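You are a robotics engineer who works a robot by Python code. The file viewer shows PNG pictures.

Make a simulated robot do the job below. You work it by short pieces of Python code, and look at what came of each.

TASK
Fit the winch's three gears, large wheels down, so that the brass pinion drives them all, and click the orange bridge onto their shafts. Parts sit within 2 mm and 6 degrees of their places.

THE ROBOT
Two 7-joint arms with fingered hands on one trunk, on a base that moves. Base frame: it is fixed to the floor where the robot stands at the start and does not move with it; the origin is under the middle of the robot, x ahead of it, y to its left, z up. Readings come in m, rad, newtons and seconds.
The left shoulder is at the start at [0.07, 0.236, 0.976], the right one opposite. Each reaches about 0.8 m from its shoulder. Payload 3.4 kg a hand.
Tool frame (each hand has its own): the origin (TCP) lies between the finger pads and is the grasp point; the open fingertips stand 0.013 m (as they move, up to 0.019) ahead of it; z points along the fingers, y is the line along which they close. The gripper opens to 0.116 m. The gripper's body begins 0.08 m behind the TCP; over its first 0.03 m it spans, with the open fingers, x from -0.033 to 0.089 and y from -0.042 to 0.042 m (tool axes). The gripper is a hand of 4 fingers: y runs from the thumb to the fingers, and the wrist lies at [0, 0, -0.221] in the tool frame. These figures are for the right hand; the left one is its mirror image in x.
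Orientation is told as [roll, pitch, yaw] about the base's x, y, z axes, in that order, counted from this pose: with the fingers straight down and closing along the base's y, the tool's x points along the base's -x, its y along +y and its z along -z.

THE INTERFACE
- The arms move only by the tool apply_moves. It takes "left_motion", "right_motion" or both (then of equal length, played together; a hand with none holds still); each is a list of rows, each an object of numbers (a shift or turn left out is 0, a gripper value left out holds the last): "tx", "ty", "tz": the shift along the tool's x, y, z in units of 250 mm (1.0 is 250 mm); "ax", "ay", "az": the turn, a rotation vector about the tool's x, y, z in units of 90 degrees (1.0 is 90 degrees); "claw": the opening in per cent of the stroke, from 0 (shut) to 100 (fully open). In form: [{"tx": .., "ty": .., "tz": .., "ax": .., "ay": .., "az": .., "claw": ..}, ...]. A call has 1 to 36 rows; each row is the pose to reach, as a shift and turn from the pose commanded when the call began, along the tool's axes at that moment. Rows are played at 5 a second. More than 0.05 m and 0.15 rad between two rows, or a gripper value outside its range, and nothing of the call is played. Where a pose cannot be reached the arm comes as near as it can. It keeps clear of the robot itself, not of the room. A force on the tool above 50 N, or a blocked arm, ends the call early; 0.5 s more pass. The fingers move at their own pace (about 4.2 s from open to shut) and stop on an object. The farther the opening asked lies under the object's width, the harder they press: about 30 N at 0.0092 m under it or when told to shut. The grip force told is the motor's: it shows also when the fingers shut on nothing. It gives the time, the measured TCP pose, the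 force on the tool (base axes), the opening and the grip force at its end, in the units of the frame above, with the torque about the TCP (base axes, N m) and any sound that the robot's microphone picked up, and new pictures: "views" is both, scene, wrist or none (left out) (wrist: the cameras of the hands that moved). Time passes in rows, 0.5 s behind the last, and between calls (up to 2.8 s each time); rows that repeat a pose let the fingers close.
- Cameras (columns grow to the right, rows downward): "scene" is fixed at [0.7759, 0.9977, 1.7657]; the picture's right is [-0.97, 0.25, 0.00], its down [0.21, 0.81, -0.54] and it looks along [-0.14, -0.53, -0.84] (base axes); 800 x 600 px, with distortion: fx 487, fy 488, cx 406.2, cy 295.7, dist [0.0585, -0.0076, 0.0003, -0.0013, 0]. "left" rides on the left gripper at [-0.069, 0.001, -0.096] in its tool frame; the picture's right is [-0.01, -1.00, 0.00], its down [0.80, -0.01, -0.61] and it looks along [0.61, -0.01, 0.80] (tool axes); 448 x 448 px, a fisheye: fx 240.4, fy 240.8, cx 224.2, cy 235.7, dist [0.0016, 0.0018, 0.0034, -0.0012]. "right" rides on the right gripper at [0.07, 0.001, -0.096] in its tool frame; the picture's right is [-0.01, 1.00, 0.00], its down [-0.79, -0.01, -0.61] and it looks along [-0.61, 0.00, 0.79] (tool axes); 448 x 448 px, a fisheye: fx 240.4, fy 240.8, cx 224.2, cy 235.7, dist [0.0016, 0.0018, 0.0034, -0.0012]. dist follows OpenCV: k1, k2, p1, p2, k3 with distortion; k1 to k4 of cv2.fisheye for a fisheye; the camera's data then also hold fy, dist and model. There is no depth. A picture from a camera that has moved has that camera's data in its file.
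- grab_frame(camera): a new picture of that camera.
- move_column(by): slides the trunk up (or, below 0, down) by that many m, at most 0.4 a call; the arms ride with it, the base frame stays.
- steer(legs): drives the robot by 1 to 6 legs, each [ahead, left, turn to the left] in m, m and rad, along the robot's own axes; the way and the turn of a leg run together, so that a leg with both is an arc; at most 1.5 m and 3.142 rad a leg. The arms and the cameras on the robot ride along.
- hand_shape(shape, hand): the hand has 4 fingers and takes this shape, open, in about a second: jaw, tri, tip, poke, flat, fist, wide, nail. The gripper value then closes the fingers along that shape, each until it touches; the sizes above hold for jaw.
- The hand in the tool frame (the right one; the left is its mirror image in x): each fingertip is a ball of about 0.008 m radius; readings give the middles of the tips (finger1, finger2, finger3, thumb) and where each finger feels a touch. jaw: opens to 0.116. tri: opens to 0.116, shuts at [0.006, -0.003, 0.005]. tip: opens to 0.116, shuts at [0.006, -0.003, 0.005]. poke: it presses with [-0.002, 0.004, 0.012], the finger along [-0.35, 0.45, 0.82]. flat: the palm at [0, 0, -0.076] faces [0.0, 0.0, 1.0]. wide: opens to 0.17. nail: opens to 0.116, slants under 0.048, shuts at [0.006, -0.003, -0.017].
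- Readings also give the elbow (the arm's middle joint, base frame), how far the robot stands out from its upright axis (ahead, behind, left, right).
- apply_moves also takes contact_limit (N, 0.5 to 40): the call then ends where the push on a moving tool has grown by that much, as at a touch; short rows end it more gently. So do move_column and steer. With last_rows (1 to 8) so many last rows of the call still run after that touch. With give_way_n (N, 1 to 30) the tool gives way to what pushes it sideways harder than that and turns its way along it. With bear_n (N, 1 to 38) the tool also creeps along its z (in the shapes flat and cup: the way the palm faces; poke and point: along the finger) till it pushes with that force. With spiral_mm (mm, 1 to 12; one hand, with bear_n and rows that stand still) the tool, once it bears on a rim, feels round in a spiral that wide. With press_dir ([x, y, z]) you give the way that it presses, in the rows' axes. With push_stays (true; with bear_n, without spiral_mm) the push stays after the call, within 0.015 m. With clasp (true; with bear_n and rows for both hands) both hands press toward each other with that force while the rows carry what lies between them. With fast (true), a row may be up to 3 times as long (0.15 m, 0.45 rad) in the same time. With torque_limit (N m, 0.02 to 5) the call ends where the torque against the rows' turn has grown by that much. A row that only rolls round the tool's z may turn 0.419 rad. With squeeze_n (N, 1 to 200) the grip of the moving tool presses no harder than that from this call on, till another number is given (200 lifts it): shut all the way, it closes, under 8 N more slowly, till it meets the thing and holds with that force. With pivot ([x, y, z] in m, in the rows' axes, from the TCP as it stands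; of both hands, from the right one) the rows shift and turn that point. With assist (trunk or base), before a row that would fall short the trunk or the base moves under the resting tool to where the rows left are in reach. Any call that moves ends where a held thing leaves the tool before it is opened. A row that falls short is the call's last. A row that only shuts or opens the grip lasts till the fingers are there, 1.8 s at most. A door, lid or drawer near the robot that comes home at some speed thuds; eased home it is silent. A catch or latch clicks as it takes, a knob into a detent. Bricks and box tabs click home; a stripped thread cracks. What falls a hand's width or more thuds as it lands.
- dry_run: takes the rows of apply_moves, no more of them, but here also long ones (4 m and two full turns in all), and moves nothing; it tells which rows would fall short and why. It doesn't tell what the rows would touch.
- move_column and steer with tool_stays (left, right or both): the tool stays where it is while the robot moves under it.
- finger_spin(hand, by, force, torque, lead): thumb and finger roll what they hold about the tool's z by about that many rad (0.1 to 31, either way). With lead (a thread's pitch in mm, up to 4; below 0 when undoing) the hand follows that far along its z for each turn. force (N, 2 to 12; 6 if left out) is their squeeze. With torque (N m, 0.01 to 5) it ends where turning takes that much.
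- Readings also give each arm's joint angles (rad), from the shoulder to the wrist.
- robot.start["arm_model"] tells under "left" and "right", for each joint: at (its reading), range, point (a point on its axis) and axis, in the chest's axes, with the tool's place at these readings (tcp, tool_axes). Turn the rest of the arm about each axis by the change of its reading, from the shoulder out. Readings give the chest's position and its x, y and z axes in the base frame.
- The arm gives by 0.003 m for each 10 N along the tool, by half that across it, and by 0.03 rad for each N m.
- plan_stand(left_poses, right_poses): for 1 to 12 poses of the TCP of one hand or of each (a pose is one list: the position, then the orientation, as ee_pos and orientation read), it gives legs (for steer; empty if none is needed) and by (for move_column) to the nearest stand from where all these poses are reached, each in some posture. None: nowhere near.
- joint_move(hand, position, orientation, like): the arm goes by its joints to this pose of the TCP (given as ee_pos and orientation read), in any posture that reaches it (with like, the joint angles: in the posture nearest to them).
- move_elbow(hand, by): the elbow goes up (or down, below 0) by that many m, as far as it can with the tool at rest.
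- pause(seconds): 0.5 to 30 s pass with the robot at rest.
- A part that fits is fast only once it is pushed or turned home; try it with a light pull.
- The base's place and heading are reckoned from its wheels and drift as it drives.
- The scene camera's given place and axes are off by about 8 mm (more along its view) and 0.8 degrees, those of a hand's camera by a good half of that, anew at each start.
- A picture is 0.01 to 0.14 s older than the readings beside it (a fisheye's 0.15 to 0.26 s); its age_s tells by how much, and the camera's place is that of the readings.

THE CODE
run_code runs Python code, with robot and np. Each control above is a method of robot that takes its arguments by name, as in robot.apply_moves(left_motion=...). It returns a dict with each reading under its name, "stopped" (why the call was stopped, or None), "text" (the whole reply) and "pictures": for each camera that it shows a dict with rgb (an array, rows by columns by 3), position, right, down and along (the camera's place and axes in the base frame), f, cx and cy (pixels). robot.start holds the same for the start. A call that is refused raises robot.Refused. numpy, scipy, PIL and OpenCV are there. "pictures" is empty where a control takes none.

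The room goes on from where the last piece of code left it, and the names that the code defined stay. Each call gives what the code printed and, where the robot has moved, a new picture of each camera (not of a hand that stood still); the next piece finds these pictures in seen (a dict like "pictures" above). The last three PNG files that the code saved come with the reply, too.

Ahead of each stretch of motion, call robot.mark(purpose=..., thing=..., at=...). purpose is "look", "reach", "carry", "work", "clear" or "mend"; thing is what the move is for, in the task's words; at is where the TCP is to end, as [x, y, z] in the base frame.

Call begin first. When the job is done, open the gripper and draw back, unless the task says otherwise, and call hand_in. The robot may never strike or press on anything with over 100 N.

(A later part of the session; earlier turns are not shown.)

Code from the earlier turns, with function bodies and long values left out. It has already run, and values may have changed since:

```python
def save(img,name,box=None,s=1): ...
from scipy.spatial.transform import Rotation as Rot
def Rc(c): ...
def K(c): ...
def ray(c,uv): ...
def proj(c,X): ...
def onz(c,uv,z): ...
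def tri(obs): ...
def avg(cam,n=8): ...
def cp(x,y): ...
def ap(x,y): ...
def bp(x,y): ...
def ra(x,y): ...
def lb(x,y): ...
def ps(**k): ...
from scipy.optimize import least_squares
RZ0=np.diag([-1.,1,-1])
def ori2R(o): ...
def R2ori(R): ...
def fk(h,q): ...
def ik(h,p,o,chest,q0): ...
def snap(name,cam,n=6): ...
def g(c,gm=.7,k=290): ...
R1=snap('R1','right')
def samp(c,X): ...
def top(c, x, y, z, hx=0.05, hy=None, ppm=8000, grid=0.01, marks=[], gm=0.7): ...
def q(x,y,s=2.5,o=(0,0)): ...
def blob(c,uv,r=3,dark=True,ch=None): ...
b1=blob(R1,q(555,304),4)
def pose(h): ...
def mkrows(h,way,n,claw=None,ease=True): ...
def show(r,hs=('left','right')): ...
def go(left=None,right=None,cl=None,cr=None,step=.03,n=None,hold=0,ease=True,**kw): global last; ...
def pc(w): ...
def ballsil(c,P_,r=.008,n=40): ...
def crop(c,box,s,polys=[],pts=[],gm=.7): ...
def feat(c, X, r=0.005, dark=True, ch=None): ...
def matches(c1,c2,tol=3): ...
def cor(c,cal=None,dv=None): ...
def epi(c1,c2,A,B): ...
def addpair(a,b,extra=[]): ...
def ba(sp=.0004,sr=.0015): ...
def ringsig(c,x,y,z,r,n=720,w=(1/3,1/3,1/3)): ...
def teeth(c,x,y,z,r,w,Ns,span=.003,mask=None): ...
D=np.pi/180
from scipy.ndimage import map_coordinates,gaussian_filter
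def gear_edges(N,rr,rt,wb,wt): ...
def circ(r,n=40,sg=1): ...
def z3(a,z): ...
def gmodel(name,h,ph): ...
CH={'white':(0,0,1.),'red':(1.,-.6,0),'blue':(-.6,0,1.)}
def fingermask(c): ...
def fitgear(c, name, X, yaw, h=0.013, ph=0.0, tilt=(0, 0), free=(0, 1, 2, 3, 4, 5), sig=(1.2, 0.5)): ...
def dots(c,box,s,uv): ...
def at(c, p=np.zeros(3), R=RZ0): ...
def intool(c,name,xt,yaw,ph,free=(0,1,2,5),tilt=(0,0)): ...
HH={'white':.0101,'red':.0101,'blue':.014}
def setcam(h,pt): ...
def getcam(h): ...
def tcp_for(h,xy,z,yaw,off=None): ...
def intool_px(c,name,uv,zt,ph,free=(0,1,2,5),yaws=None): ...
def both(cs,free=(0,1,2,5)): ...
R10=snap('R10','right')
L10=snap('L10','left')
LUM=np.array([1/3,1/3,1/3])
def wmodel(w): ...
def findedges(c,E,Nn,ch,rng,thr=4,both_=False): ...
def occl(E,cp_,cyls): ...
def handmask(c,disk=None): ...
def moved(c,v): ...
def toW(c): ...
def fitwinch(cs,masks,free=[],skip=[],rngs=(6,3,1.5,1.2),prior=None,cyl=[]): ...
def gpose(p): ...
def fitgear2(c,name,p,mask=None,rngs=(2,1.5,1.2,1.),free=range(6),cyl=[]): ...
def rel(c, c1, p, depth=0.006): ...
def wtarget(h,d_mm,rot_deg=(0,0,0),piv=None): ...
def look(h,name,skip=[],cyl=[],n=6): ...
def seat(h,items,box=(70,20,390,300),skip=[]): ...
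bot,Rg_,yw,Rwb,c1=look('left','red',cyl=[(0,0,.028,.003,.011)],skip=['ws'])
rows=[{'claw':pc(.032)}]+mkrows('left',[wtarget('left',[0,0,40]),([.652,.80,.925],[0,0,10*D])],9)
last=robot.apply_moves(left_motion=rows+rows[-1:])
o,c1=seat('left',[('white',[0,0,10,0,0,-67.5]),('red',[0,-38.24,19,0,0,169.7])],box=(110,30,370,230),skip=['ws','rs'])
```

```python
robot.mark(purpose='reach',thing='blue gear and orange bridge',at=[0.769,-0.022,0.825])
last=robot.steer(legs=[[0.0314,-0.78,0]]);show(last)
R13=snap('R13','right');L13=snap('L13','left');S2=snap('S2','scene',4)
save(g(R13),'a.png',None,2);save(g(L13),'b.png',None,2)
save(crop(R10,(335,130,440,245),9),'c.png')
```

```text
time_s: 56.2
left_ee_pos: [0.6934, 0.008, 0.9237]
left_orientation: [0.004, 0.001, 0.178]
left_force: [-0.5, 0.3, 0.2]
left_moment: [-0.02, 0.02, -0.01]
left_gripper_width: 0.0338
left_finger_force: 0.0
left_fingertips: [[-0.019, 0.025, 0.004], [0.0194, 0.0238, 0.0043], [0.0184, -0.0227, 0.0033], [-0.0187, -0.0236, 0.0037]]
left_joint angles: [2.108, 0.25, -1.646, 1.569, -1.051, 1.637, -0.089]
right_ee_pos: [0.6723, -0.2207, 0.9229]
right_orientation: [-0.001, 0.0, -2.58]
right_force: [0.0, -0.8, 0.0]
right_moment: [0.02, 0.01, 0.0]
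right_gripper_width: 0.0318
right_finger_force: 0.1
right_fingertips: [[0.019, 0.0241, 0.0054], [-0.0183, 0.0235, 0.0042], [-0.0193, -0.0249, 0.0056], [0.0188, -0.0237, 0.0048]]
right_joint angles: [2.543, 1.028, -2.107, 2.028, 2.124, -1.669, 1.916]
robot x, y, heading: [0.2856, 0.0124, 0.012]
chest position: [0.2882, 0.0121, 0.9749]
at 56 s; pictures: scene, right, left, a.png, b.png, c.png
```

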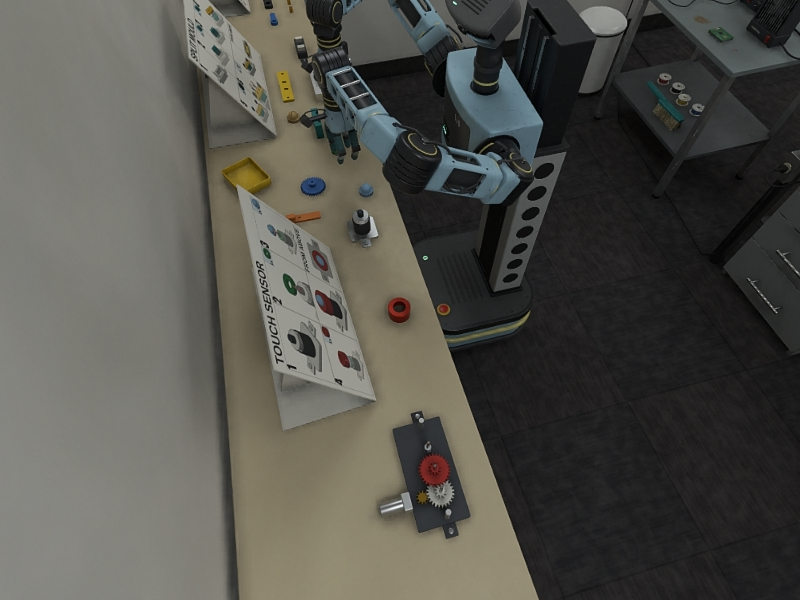

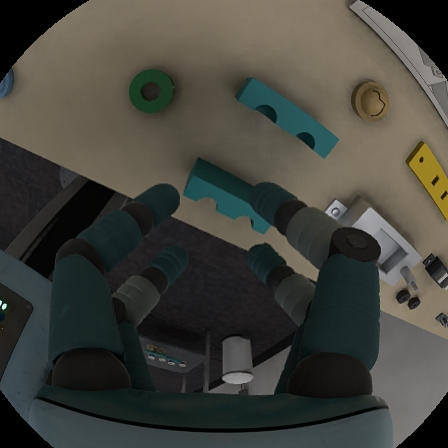

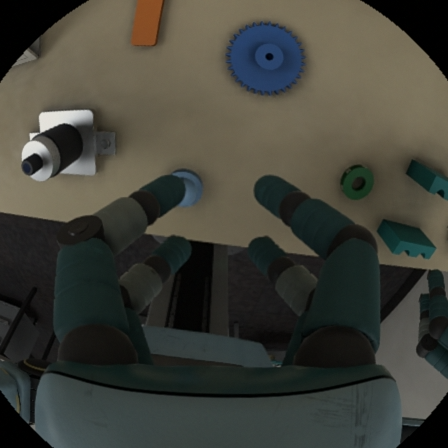

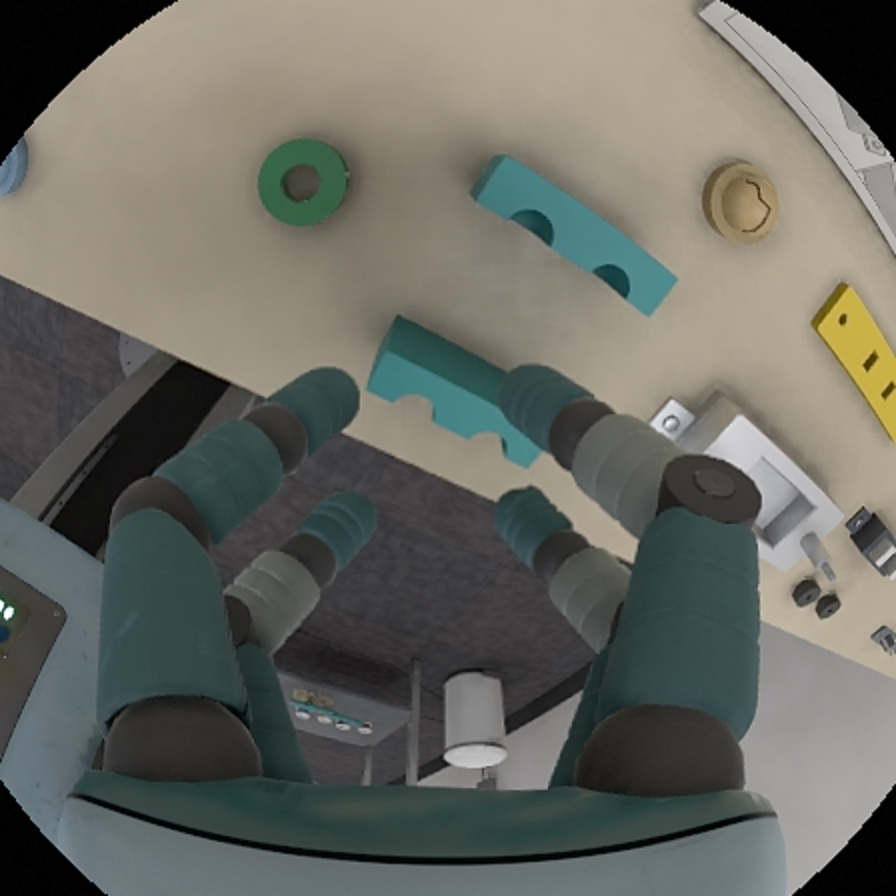

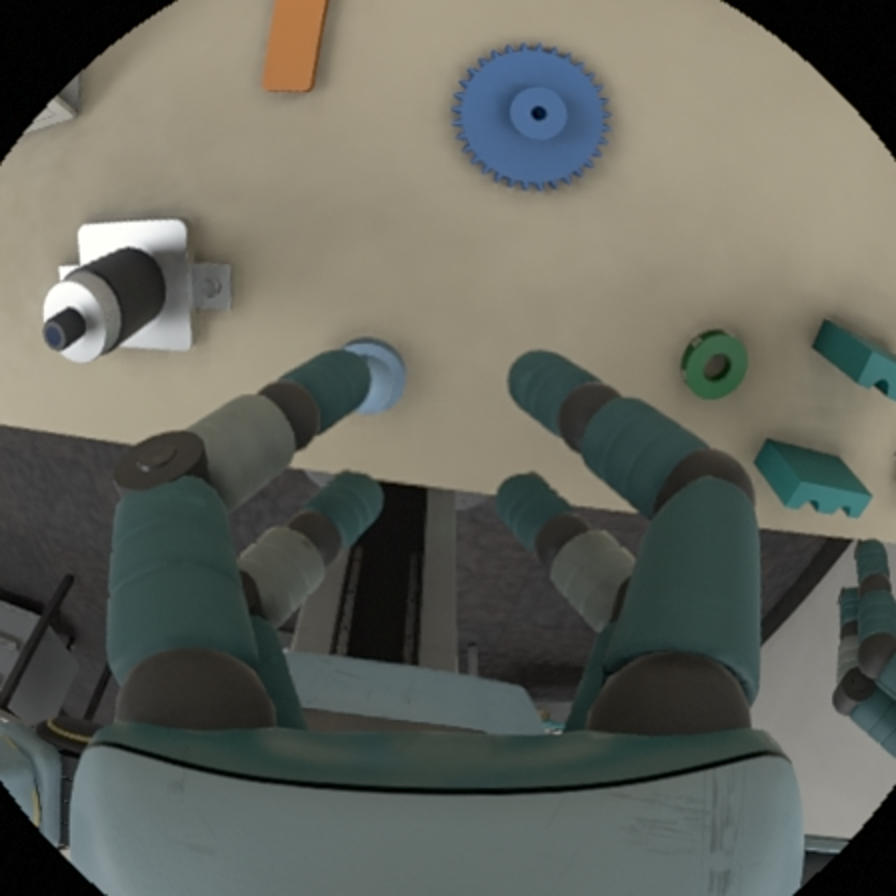

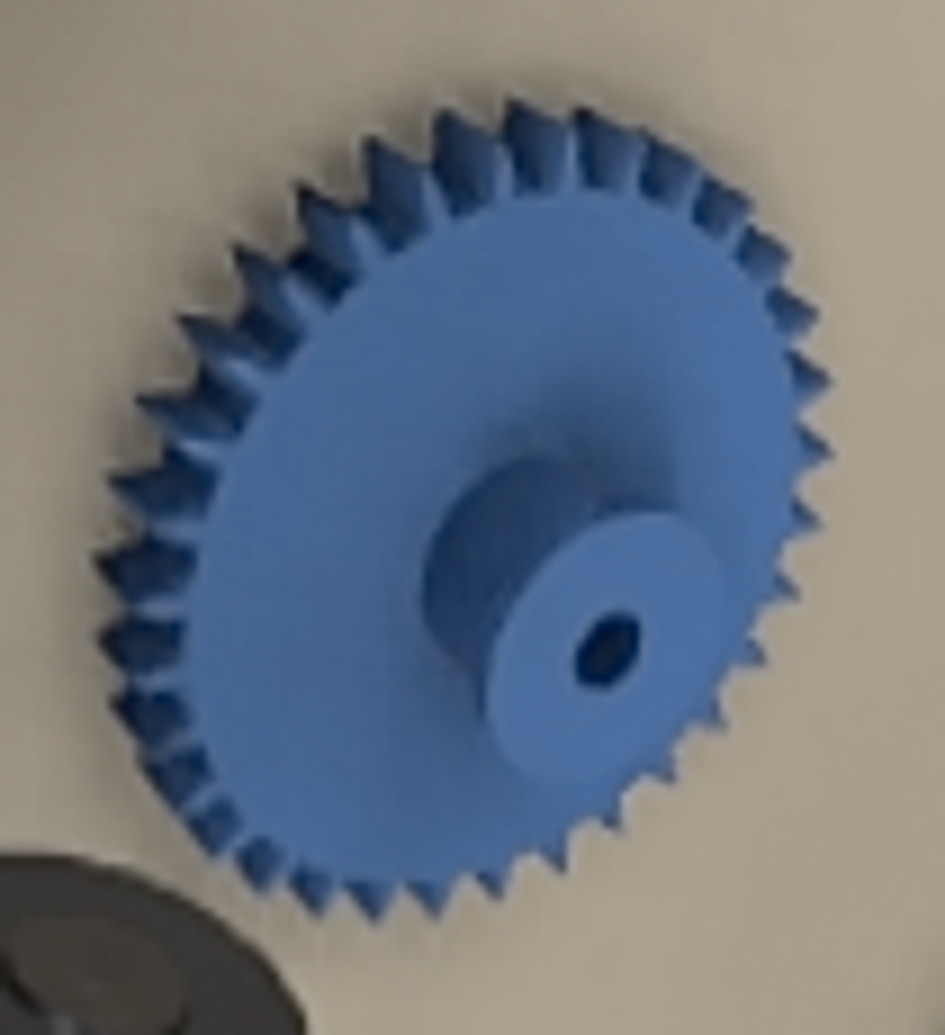

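```python
CH['blue']=(-.4,0,1.)
c=cor(R10);X=onz(c,(402.2,201.8),.8225)
best=max((fitgear(c,'blue',X-[0,0,.014],y,h=.014,free=(0,1,2,5,6)) for y in (0,2.8,5.6,8.4)),key=lambda a:a[1]);print(best[0].round(2),best[1])
im1=dots(R10,(335,130,440,245),6,best[2]);HH['blue']=best[0][6]/1000
c=cor(L13);X=onz(c,(269,56.3),.8225);X=onz(c,feat(c,X,.0055),.8225);print(X)
best2=max((fitgear(c,'blue',X-[0,0,.014],y,h=HH['blue'],free=(0,1,2,5)) for y in (0,2.8,5.6,8.4)),key=lambda a:a[1]);print(best2[0].round(2),best2[1])
save(np.hstack([im1,dots(L13,(215,0,320,115),6,best2[2])]),'a.png')
c1_=cor(R1);print('blue R1',onz(c1_,b1,.8225))
for p in (q(734,389),q(727,453),q(719,506)):
    Xh=onz(c1_,p,.8075);print(onz(c1_,feat(c1_,Xh,.006),.8075))
save(np.hstack([top(c1_,.87,.09,.8075,.11,.03,ppm=5000),top(cor(L13),.87,.09,.8075,.11,.03,ppm=5000),top(cor(L10),.87,.09,.8075,.11,.04,ppm=5000),top(c1_,.87,.09,.8215,.11,.03,ppm=5000)]),'b.png')
```

```text
[783.97 -12.1  806.68   0.     0.     7.33  13.18   0.  ] 1.2041451213127954
[ 0.7861 -0.0125  0.8225]
[786.75 -13.44 802.5    0.     0.     6.75  13.18   0.  ] 1.270097539683962
blue R1 [ 0.7859 -0.0129  0.8225]
[0.8362 0.0911 0.8075]
[0.8777 0.0913 0.8075]
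[0.9158 0.0915 0.8075]
at 56 s; pictures: a.png, b.png
```

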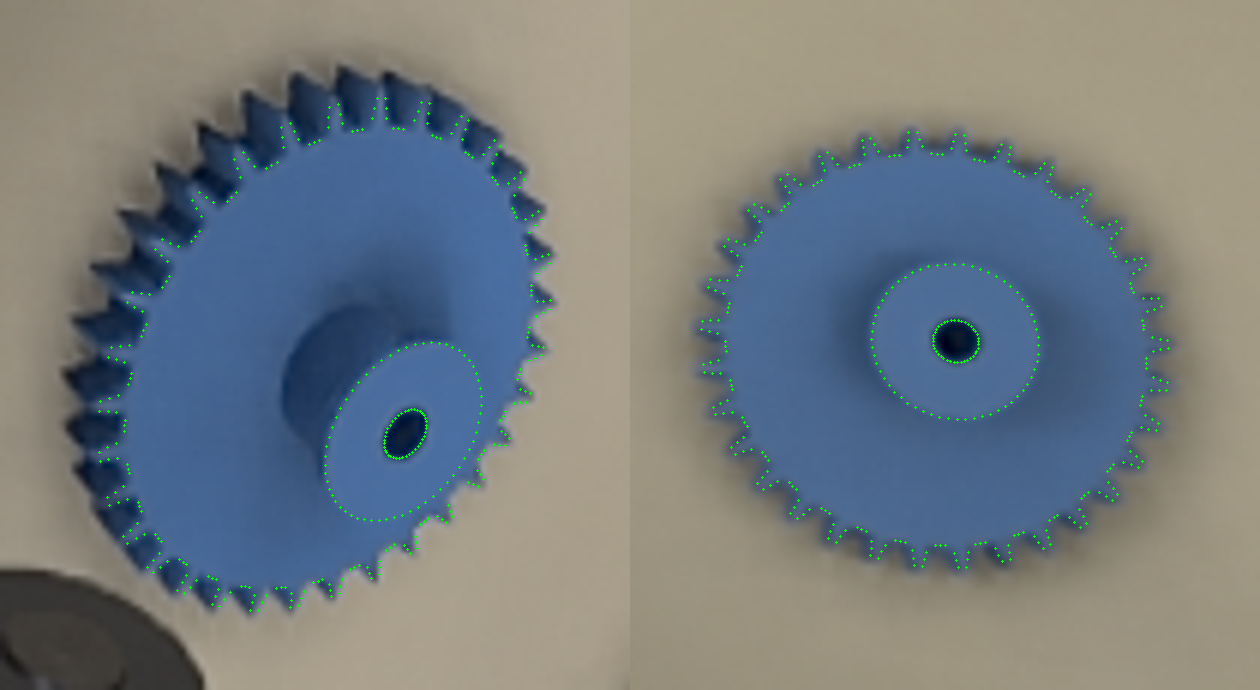

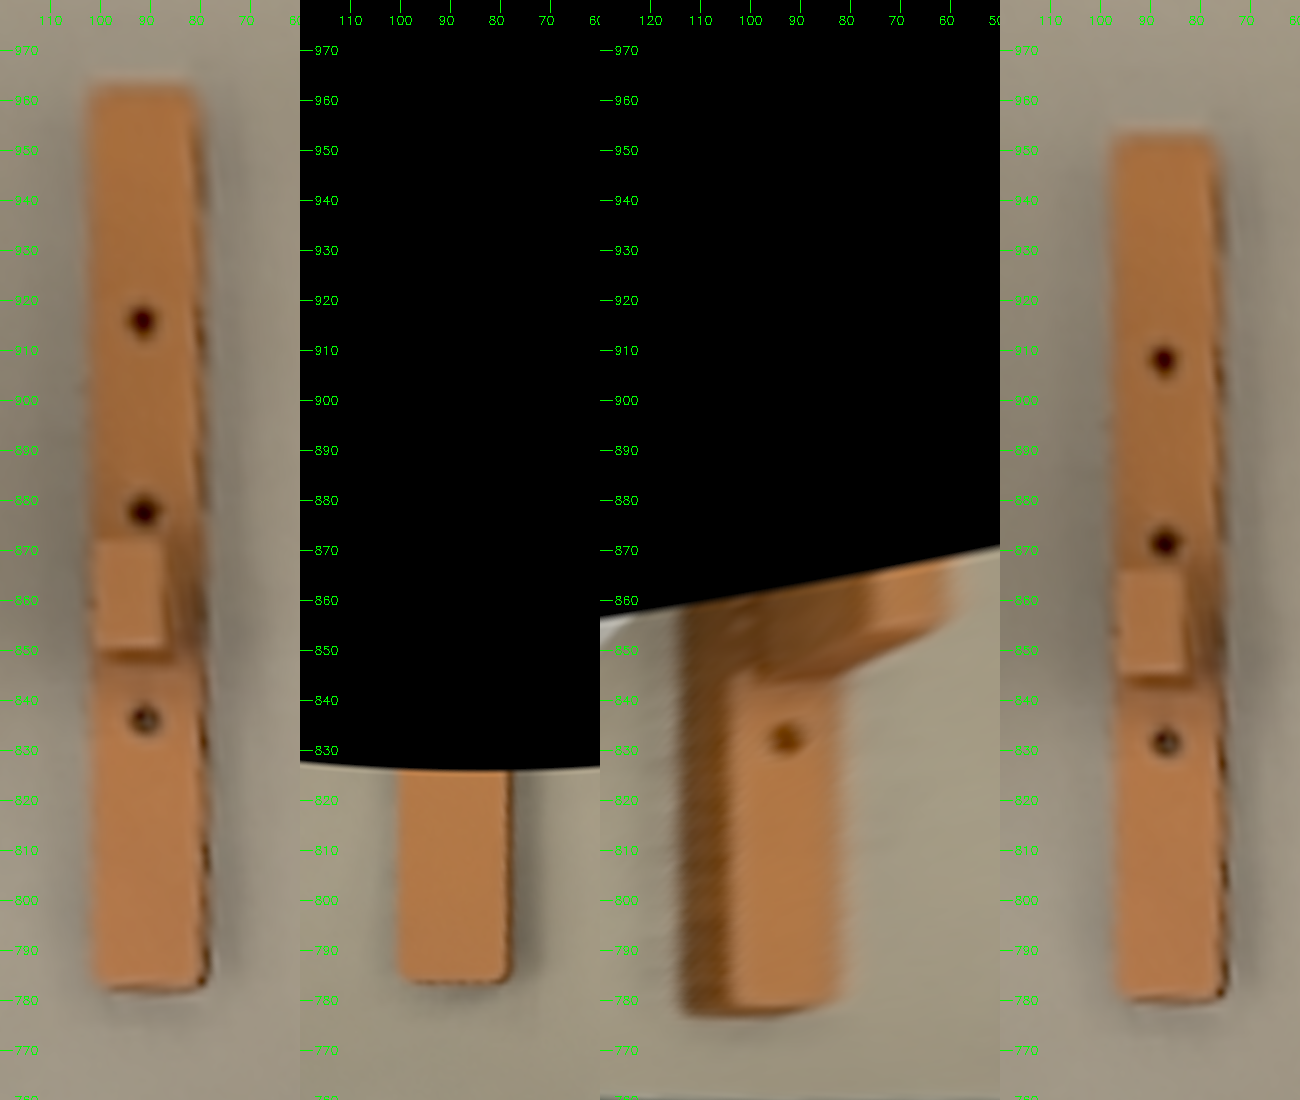

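```python
robot.mark(purpose='reach',thing='orange bridge',at=list(tcp_for('left',[.857,.0905],.822,0.3)[0]))
go(left=[tcp_for('left',[.835,.080],.872,1.5),tcp_for('left',[.857,.0905],.843,0.3)],cl=pc(.028),n=9,hold=1)
L14=snap('L14','left');c=cor(L14)
save(g(L14),'a.png',None,2.5)
save(np.hstack([top(c,.87,.09,z,.11,.035,ppm=5000) for z in (.8075,.8195)]),'b.png')
```

```text
time_s: 58.5
left_ee_pos: [0.8377, 0.0898, 0.8431]
left_orientation: [0.004, -0.002, 0.007]
left_force: [-0.2, 0.4, -0.8]
left_moment: [-0.02, 0.0, 0.02]
left_gripper_width: 0.0279
left_finger_force: 0.0
left_fingertips: [[-0.0193, 0.0216, 0.0047], [0.0188, 0.0224, 0.0046], [0.0196, -0.0224, 0.0042], [-0.0195, -0.0221, 0.0051]]
left_joint angles: [1.869, 0.269, -1.759, 1.15, -1.271, 1.593, -0.721]
left joints allow a turn about the tool's z of: [2.269, -3.84]
robot x, y, heading: [0.2856, 0.0125, 0.012]
chest position: [0.2885, 0.0119, 0.9749]
stopped: None
at 59 s; pictures: scene, left, a.png, b.png
```

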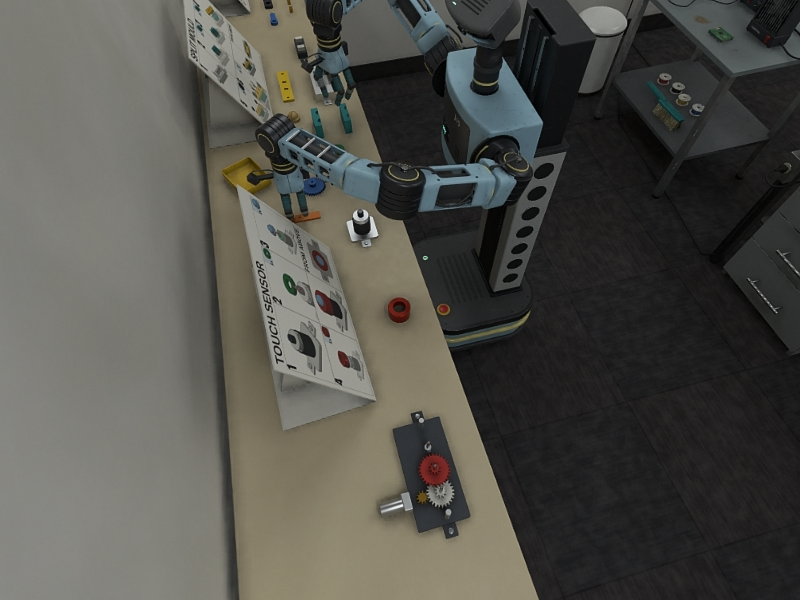

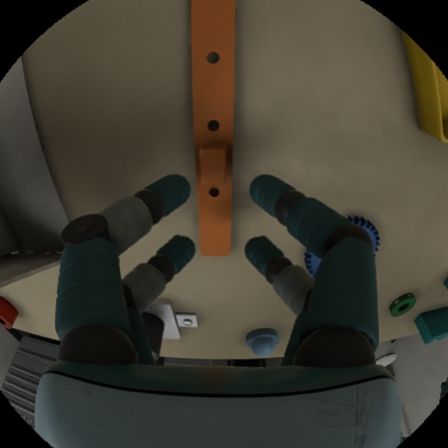

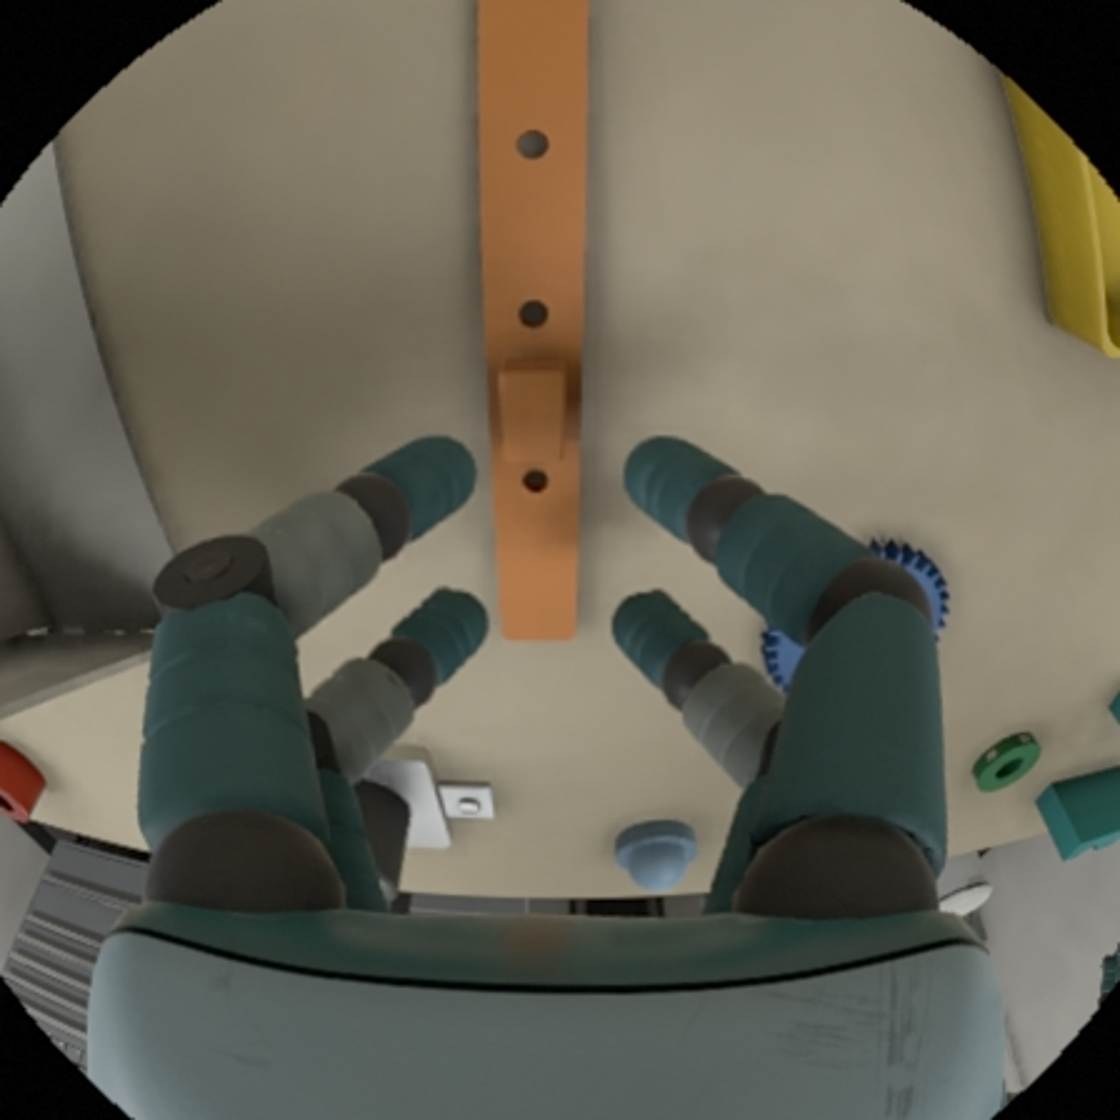

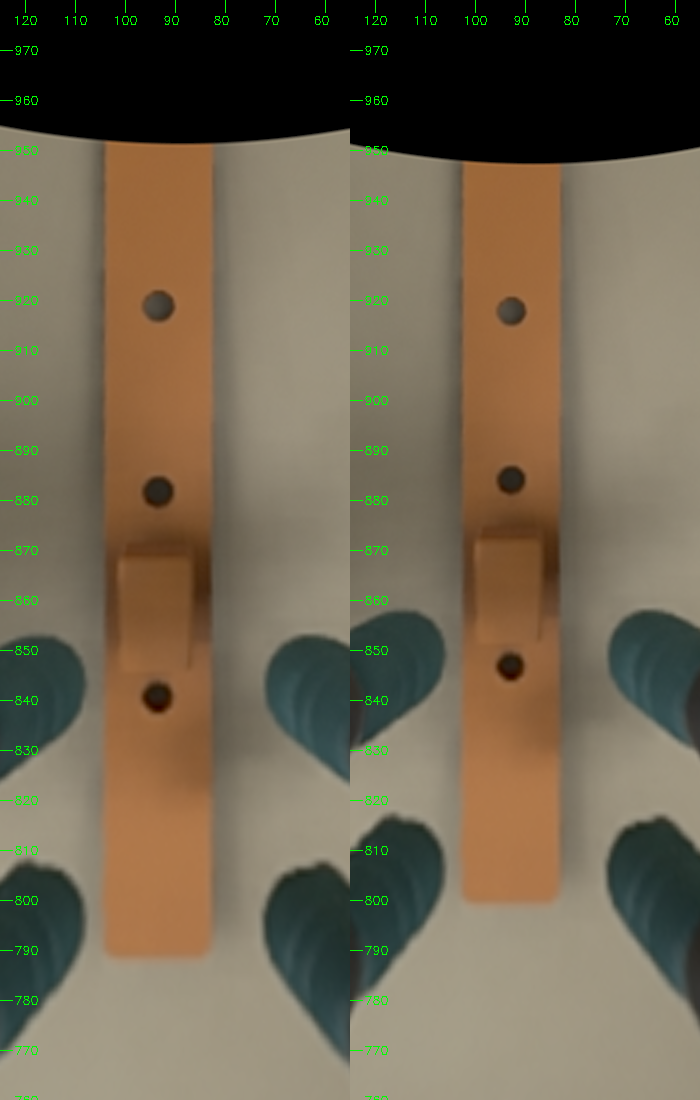

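```python
ORG=np.array([1.,0,-1.])
BP=dict(hw=11.,ye=-133.,rh=3.1,kw=7.,k0=-70.4,k1=-48.4,kh=12.,yr=-38.24)
def bmodel(b):
    G=[]
    def add(n,e,nn,off,ch): G.append((n,z3(e,0)+np.array(off)/1000,z3(nn,0),ch))
    for n,y in (('w',0),('r',b['yr']),('b',-80.5)): add(n,*circ(b['rh']/1000,28,-1),[0,y,0],ORG)
    yy=np.linspace(-128,40,45)
    for s in (-1,1):
        add('e',np.c_[np.full(45,s*b['hw']),yy]/1000,np.tile([s,0.],(45,1)),[0,0,0],ORG)
        add('k',np.c_[np.full(10,s*b['kw']),np.linspace(b['k0']+2,b['k1']-2,10)]/1000,np.tile([s,0.],(10,1)),[0,0,b['kh']],LUM)
    add('end',np.c_[np.linspace(-8,8,10),np.full(10,b['ye'])]/1000,np.tile([0.,-1],(10,1)),[0,0,0],ORG)
    add('k',np.c_[np.linspace(-5,5,8),np.full(8,b['k1'])]/1000,np.tile([0.,1],(8,1)),[0,0,b['kh']],LUM)
    return G
def fitbridge(c,p,mask=None,free=range(6),fb=[],rngs=(6,3,1.5,1.2),skip=['k']):
    p=np.array(p,float);free=list(free);b=dict(BP);fm=fingermask(c) if mask is None else mask
    for rng in rngs:
        t,R=gpose(p);o=[];cl=R.T@(c['position']-t)
        for n,E0,N0,ch in bmodel(b):
            E=E0@R.T+t;P_,nn,ok=findedges(c,E,N0@R.T,ch,rng,2 if n=='k' else 6)
            ok&=(map_coordinates(fm,proj(c,E)[:,::-1].T,order=0)==0)&(n not in skip)&~occl(E0,cl,[(0,y,.008,0,b['kh']/1000) for y in (-.0635,-.055)]);o.append((P_,nn,ok))
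        P_,nn,ok=[np.concatenate(a) for a in zip(*o)]
        def f(v):
            pp=p.copy();pp[free]=v[:len(free)];bb=dict(b);bb.update(zip(fb,v[len(free):]));t,R=gpose(pp);E=np.concatenate([a[1] for a in bmodel(bb)])
            r=((proj(c,E[ok]@R.T+t)-P_[ok])*nn[ok]).sum(1)/(.15*rng);return np.r_[np.sign(r)*np.sqrt(2*np.log1p(r*r/2)),[(bb[k]-BP[k])/2 for k in fb]]
        s=least_squares(f,np.r_[p[free],[b[k] for k in fb]]);p[free]=s.x[:len(free)];b.update(zip(fb,s.x[len(free):]))
    t,R=gpose(p);uv=proj(c,np.concatenate([a[1] for a in bmodel(b)])[ok]@R.T+t)
    print('bridge',p.round(2),'sd',np.sqrt(np.diag(np.linalg.inv(s.jac.T@s.jac)))[:len(free)].round(2),'n',ok.sum(),{k:round(float(b[k]),2) for k in fb},'med',np.median(np.abs(((uv-P_[ok])*nn[ok]).sum(1))).round(2))
    return p,uv,b
cc=at(L14);X=onz(cc,q(532,144),-.037)*1000
pb,uv,b=fitbridge(cc,np.r_[X,0,0,-90],free=(0,1,2,5),fb=['hw','ye','rh','yr']);BP.update(b)
pb2,uv,b=fitbridge(cc,pb,free=range(6))
pb2,uv,b=fitbridge(cc,pb,free=[5],fb=['kh','kw'],skip=[],rngs=(3,2,1.5))
t,R=gpose(pb);print('tab centre in tool',RZ0@(t+R@[0,-.0594,0]))
save(dots(L14,(150,30,290,270),5,uv),'a.png')
save(crop(L10,(375,245,448,310),14),'b.png')
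```

```text
bridge [ 81.1    4.29 -37.89   0.     0.   -90.31] sd [0.03 0.02 0.08 0.02] n 177 {'hw': 11.05, 'ye': -134.38, 'rh': 3.02, 'yr': -38.17} med 0.13
bridge [ 81.1    4.28 -37.89   0.51  -0.01 -90.31] sd [0.02 0.02 0.13 0.62 0.07 0.02] n 177 {} med 0.12
bridge [ 81.1    4.29 -37.89   0.     0.   -90.31] sd [0.01] n 201 {'kh': 11.09, 'kw': 6.99} med 0.11
tab centre in tool [-0.0217  0.0046  0.0379]
at 59 s; pictures: a.png, b.png
```

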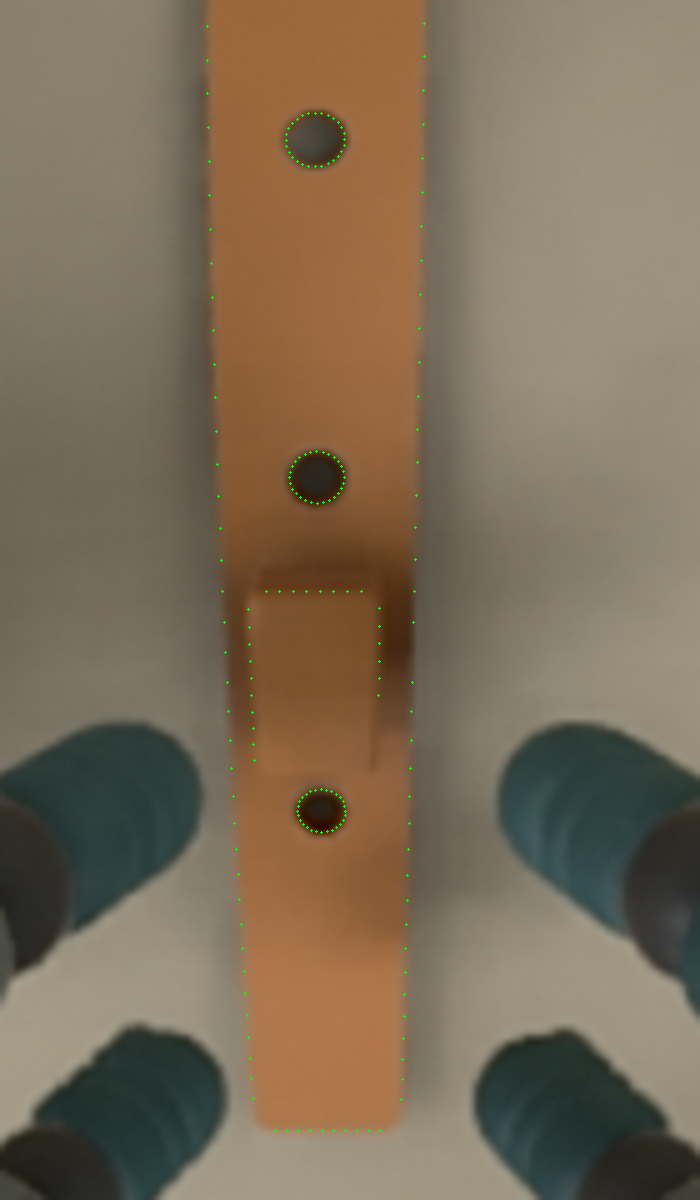

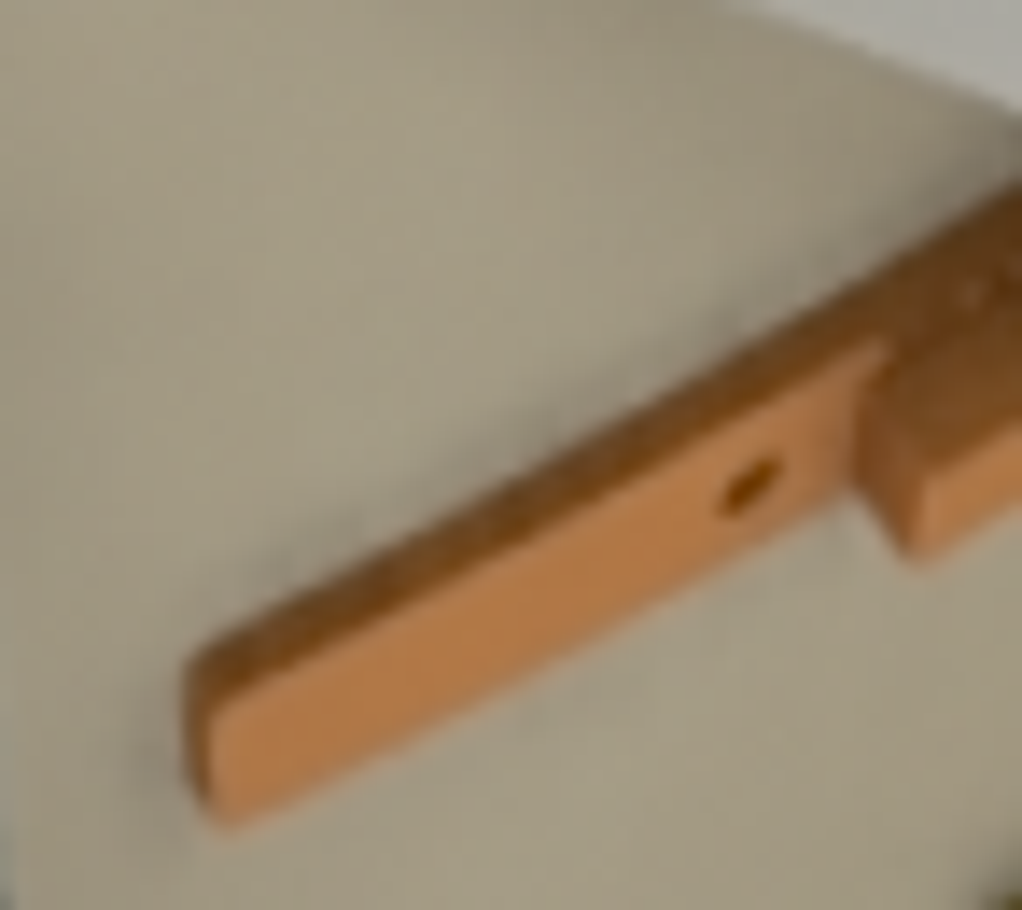

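```python
p,R=pose('left')
go(left=[(p+R@[-.006,.0045,.010],None),(p+R@[-.0066,.0049,.0236],Rot.from_euler('z',-.3*D).as_matrix()@R)],n=4,hold=1)
L15=snap('L15','left')
pb,uv,b=fitbridge(at(L15),[74.5,-.3,-14.5,0,0,-90],free=(0,1,2,4,5),mask=handmask(L15))
save(dots(L15,(130,30,310,290),4,uv),'a.png')
```

```text
time_s: 60.0
left_ee_pos: [0.8442, 0.0944, 0.8175]
left_orientation: [-0.002, 0.002, -0.001]
left_force: [-0.5, 0.0, 0.2]
left_moment: [0.0, -0.02, 0.02]
left_gripper_width: 0.0279
left_finger_force: 0.1
left_fingertips: [[-0.0193, 0.0216, 0.0047], [0.0188, 0.0224, 0.0046], [0.0196, -0.0224, 0.0042], [-0.0195, -0.0221, 0.0051]]
left_joint angles: [1.826, 0.276, -1.773, 1.141, -1.292, 1.553, -0.747]
left joints allow a turn about the tool's z of: [2.269, -3.84]
robot x, y, heading: [0.2856, 0.0125, 0.012]
chest position: [0.2885, 0.0118, 0.9749]
stopped: None
bridge [ 73.45  -1.27 -13.1    0.     0.12 -89.84] sd [0.03 0.01 0.11 0.05 0.02] n 157 {} med 0.17
at 60 s; pictures: scene, left, a.png
```

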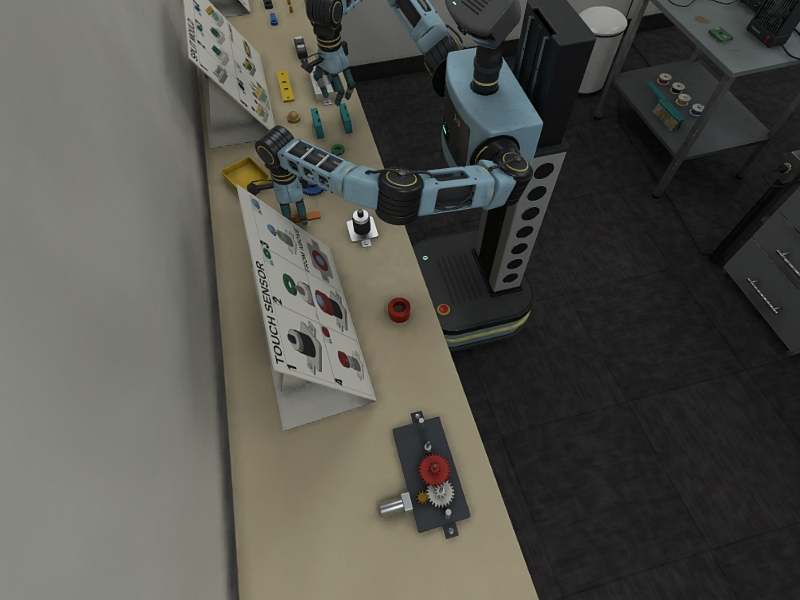

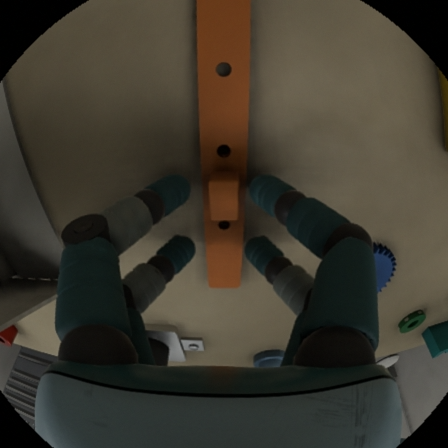

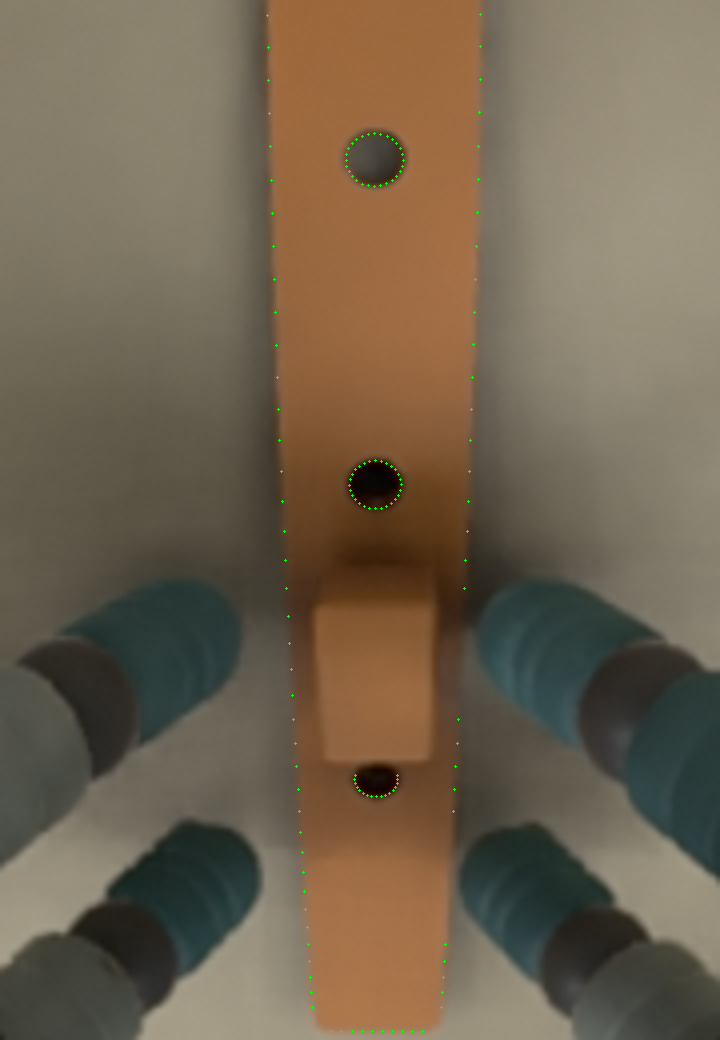

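```python
last=robot.apply_moves(left_motion=[{'claw':0,'tz':-.0018/.25,'ty':-.001/.25}]*5,squeeze_n=18);show(last,['left'])
L16=snap('L16','left')
pb,uv,b=fitbridge(at(L16),[73.5,-.3,-14.5,0,0,-90],free=(0,1,2,4,5),mask=handmask(L16))
save(dots(L16,(130,30,310,290),4,uv),'a.png')
```

```text
time_s: 61.6
left_ee_pos: [0.8451, 0.093, 0.8201]
left_orientation: [0.0, 0.003, 0.001]
left_force: [-0.7, 0.7, 0.3]
left_mean force: [0.0, -0.09, 0.39]
left_moment: [0.01, 0.0, -0.02]
left_gripper_width: 0.0068
left_finger_force: 17.9
left_fingertips: [[-0.0185, 0.0139, 0.0036], [0.0187, 0.0056, 0.0051], [0.0185, -0.0074, 0.0046], [-0.019, -0.0132, 0.0043]]
left_touch: [[-0.0185, 0.0077, 0.0041], -, -, [-0.0184, -0.0066, 0.0045]]
left_joint angles: [1.829, 0.271, -1.772, 1.136, -1.29, 1.559, -0.747]
left joints allow a turn about the tool's z of: [2.269, -3.84]
robot x, y, heading: [0.2856, 0.0125, 0.012]
chest position: [0.2884, 0.0119, 0.9749]
bridge [ 73.5    0.14 -14.69   0.     0.07 -90.75] sd [0.03 0.02 0.13 0.06 0.02] n 121 {} med 0.18
at 62 s; pictures: scene, left, a.png
```

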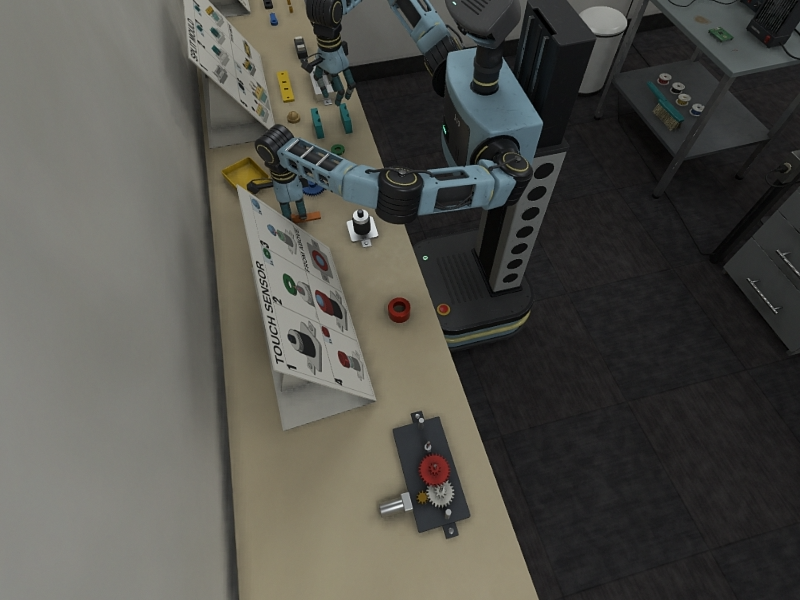

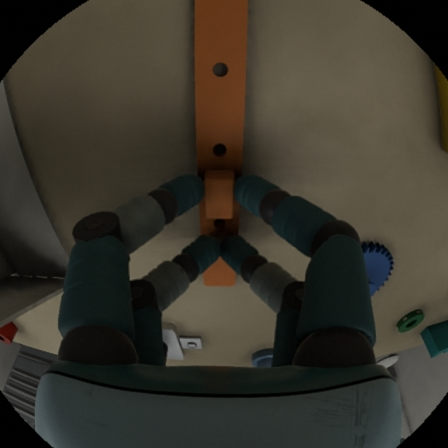

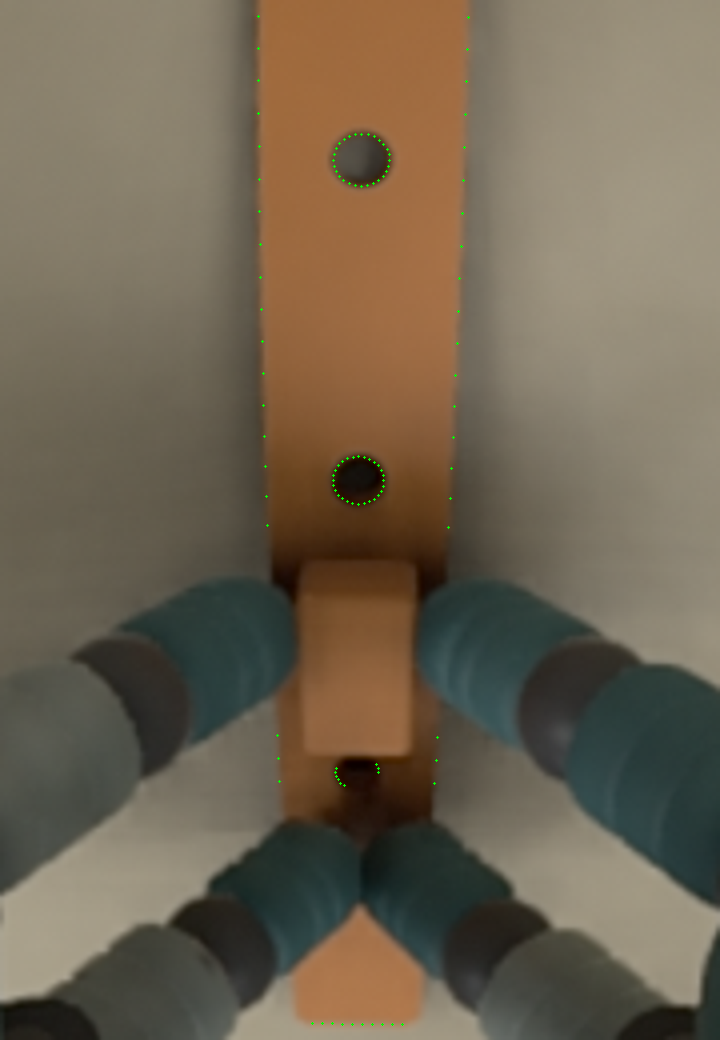

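```python
robot.mark(purpose='carry',thing='orange bridge',at=[0.671,0.7545,0.870])
last=robot.apply_moves(left_motion=[{'tz':-z/.25} for z in (.004,.012,.022)]);show(last,['left'])
L17=snap('L17','left')
pb,uv,b=fitbridge(at(L17),pb,free=(0,1,2,4,5),mask=handmask(L17))
```

```text
time_s: 62.7
left_ee_pos: [0.8433, 0.0941, 0.8411]
left_orientation: [-0.002, 0.002, 0.001]
left_force: [0.1, -0.6, -0.6]
left_moment: [-0.02, -0.03, 0.0]
left_gripper_width: 0.0068
left_finger_force: 17.9
left_fingertips: [[-0.0187, 0.0135, 0.0041], [0.0192, 0.0054, 0.0043], [0.0195, -0.0047, 0.0046], [-0.0188, -0.0114, 0.0034]]
left_touch: [[-0.0191, 0.0081, 0.0045], -, -, [-0.0185, -0.0064, 0.0042]]
left_joint angles: [1.861, 0.264, -1.752, 1.114, -1.274, 1.6, -0.756]
left joints allow a turn about the tool's z of: [2.269, -3.84]
robot x, y, heading: [0.2856, 0.0125, 0.012]
chest position: [0.2884, 0.0119, 0.9749]
bridge [ 73.42   0.49 -14.76   0.     0.75 -90.62] sd [0.03 0.02 0.13 0.06 0.03] n 117 {} med 0.29
at 63 s; pictures: scene, left
```

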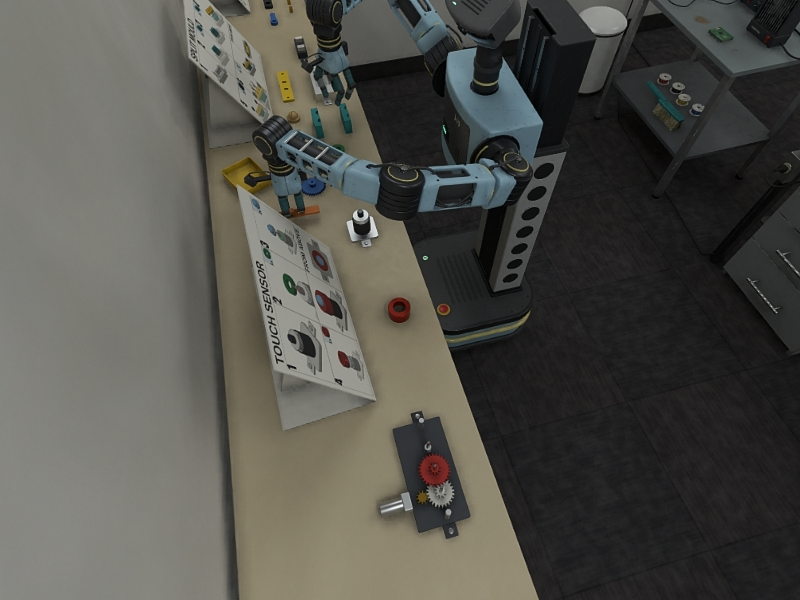

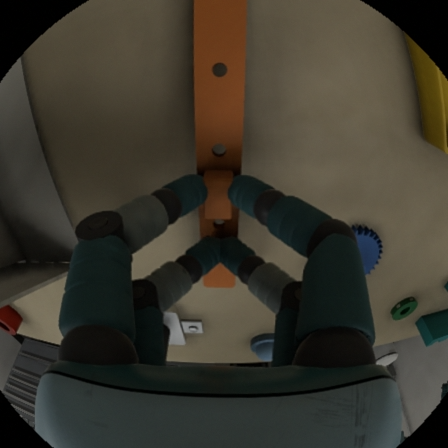

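```python
robot.mark(purpose='reach',thing='blue gear (right hand), while the left carries the orange bridge',at=list(tcp_for('right',[.788,-.011],.822,-144.4)[0]))
ll=mkrows('left',[([.825,.094,.875],None),([.75,.097,.92],[0,0,8*D]),([.69,.125,.928],[0,0,35*D]),([.68,.26,.928],[0,0,91.5*D])],22)
rr=[{}]*12+mkrows('right',[tcp_for('right',[.775,-.04],.875,-145),tcp_for('right',[.788,-.011],.845,-144.4)],10,claw=pc(.034))
last=robot.apply_moves(left_motion=ll+ll[-1:],right_motion=rr+rr[-1:]);show(last)
L18=snap('L18','left');R14=snap('R14','right')
pb,uv,b=fitbridge(at(L18),pb,free=(0,1,2,4,5),mask=handmask(L18))
save(crop(R14,(120,90,320,290),5),'a.png')
```

```text
time_s: 68.2
left_ee_pos: [0.6812, 0.2604, 0.9288]
left_orientation: [-0.001, -0.004, 1.597]
left_force: [-0.2, -0.6, -0.2]
left_moment: [-0.01, 0.04, -0.01]
left_gripper_width: 0.0068
left_finger_force: 18.3
left_fingertips: [[-0.0187, 0.0135, 0.0041], [0.0192, 0.0054, 0.0043], [0.0195, -0.0047, 0.0046], [-0.0188, -0.0114, 0.0034]]
left_touch: [[-0.0188, 0.008, 0.0044], -, -, [-0.0192, -0.0052, 0.0042]]
left_joint angles: [2.349, 1.033, -1.895, 1.957, -1.087, 1.758, 0.915]
right_ee_pos: [0.7731, -0.0238, 0.846]
right_orientation: [0.003, 0.0, -2.521]
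right_force: [0.3, -0.1, -0.4]
right_moment: [-0.01, 0.01, -0.02]
right_gripper_width: 0.0337
right_finger_force: 0.0
right_fingertips: [[0.0195, 0.0253, 0.0052], [-0.0185, 0.0252, 0.0049], [-0.0188, -0.025, 0.0056], [0.0192, -0.0245, 0.0051]]
right_joint angles: [2.14, 0.274, -2.028, 1.477, 2.147, -1.377, 1.981]
left joints allow a turn about the tool's z of: [4.014, -2.269]
right joints allow a turn about the tool's z of: [1.396, -5.061]
robot x, y, heading: [0.2856, 0.0125, 0.012]
chest position: [0.2884, 0.0149, 0.9747]
bridge [ 73.85   0.44 -15.28   0.     1.15 -90.52] sd [0.03 0.02 0.12 0.06 0.03] n 114 {} med 0.24
at 68 s; pictures: scene, right, left, a.png
```

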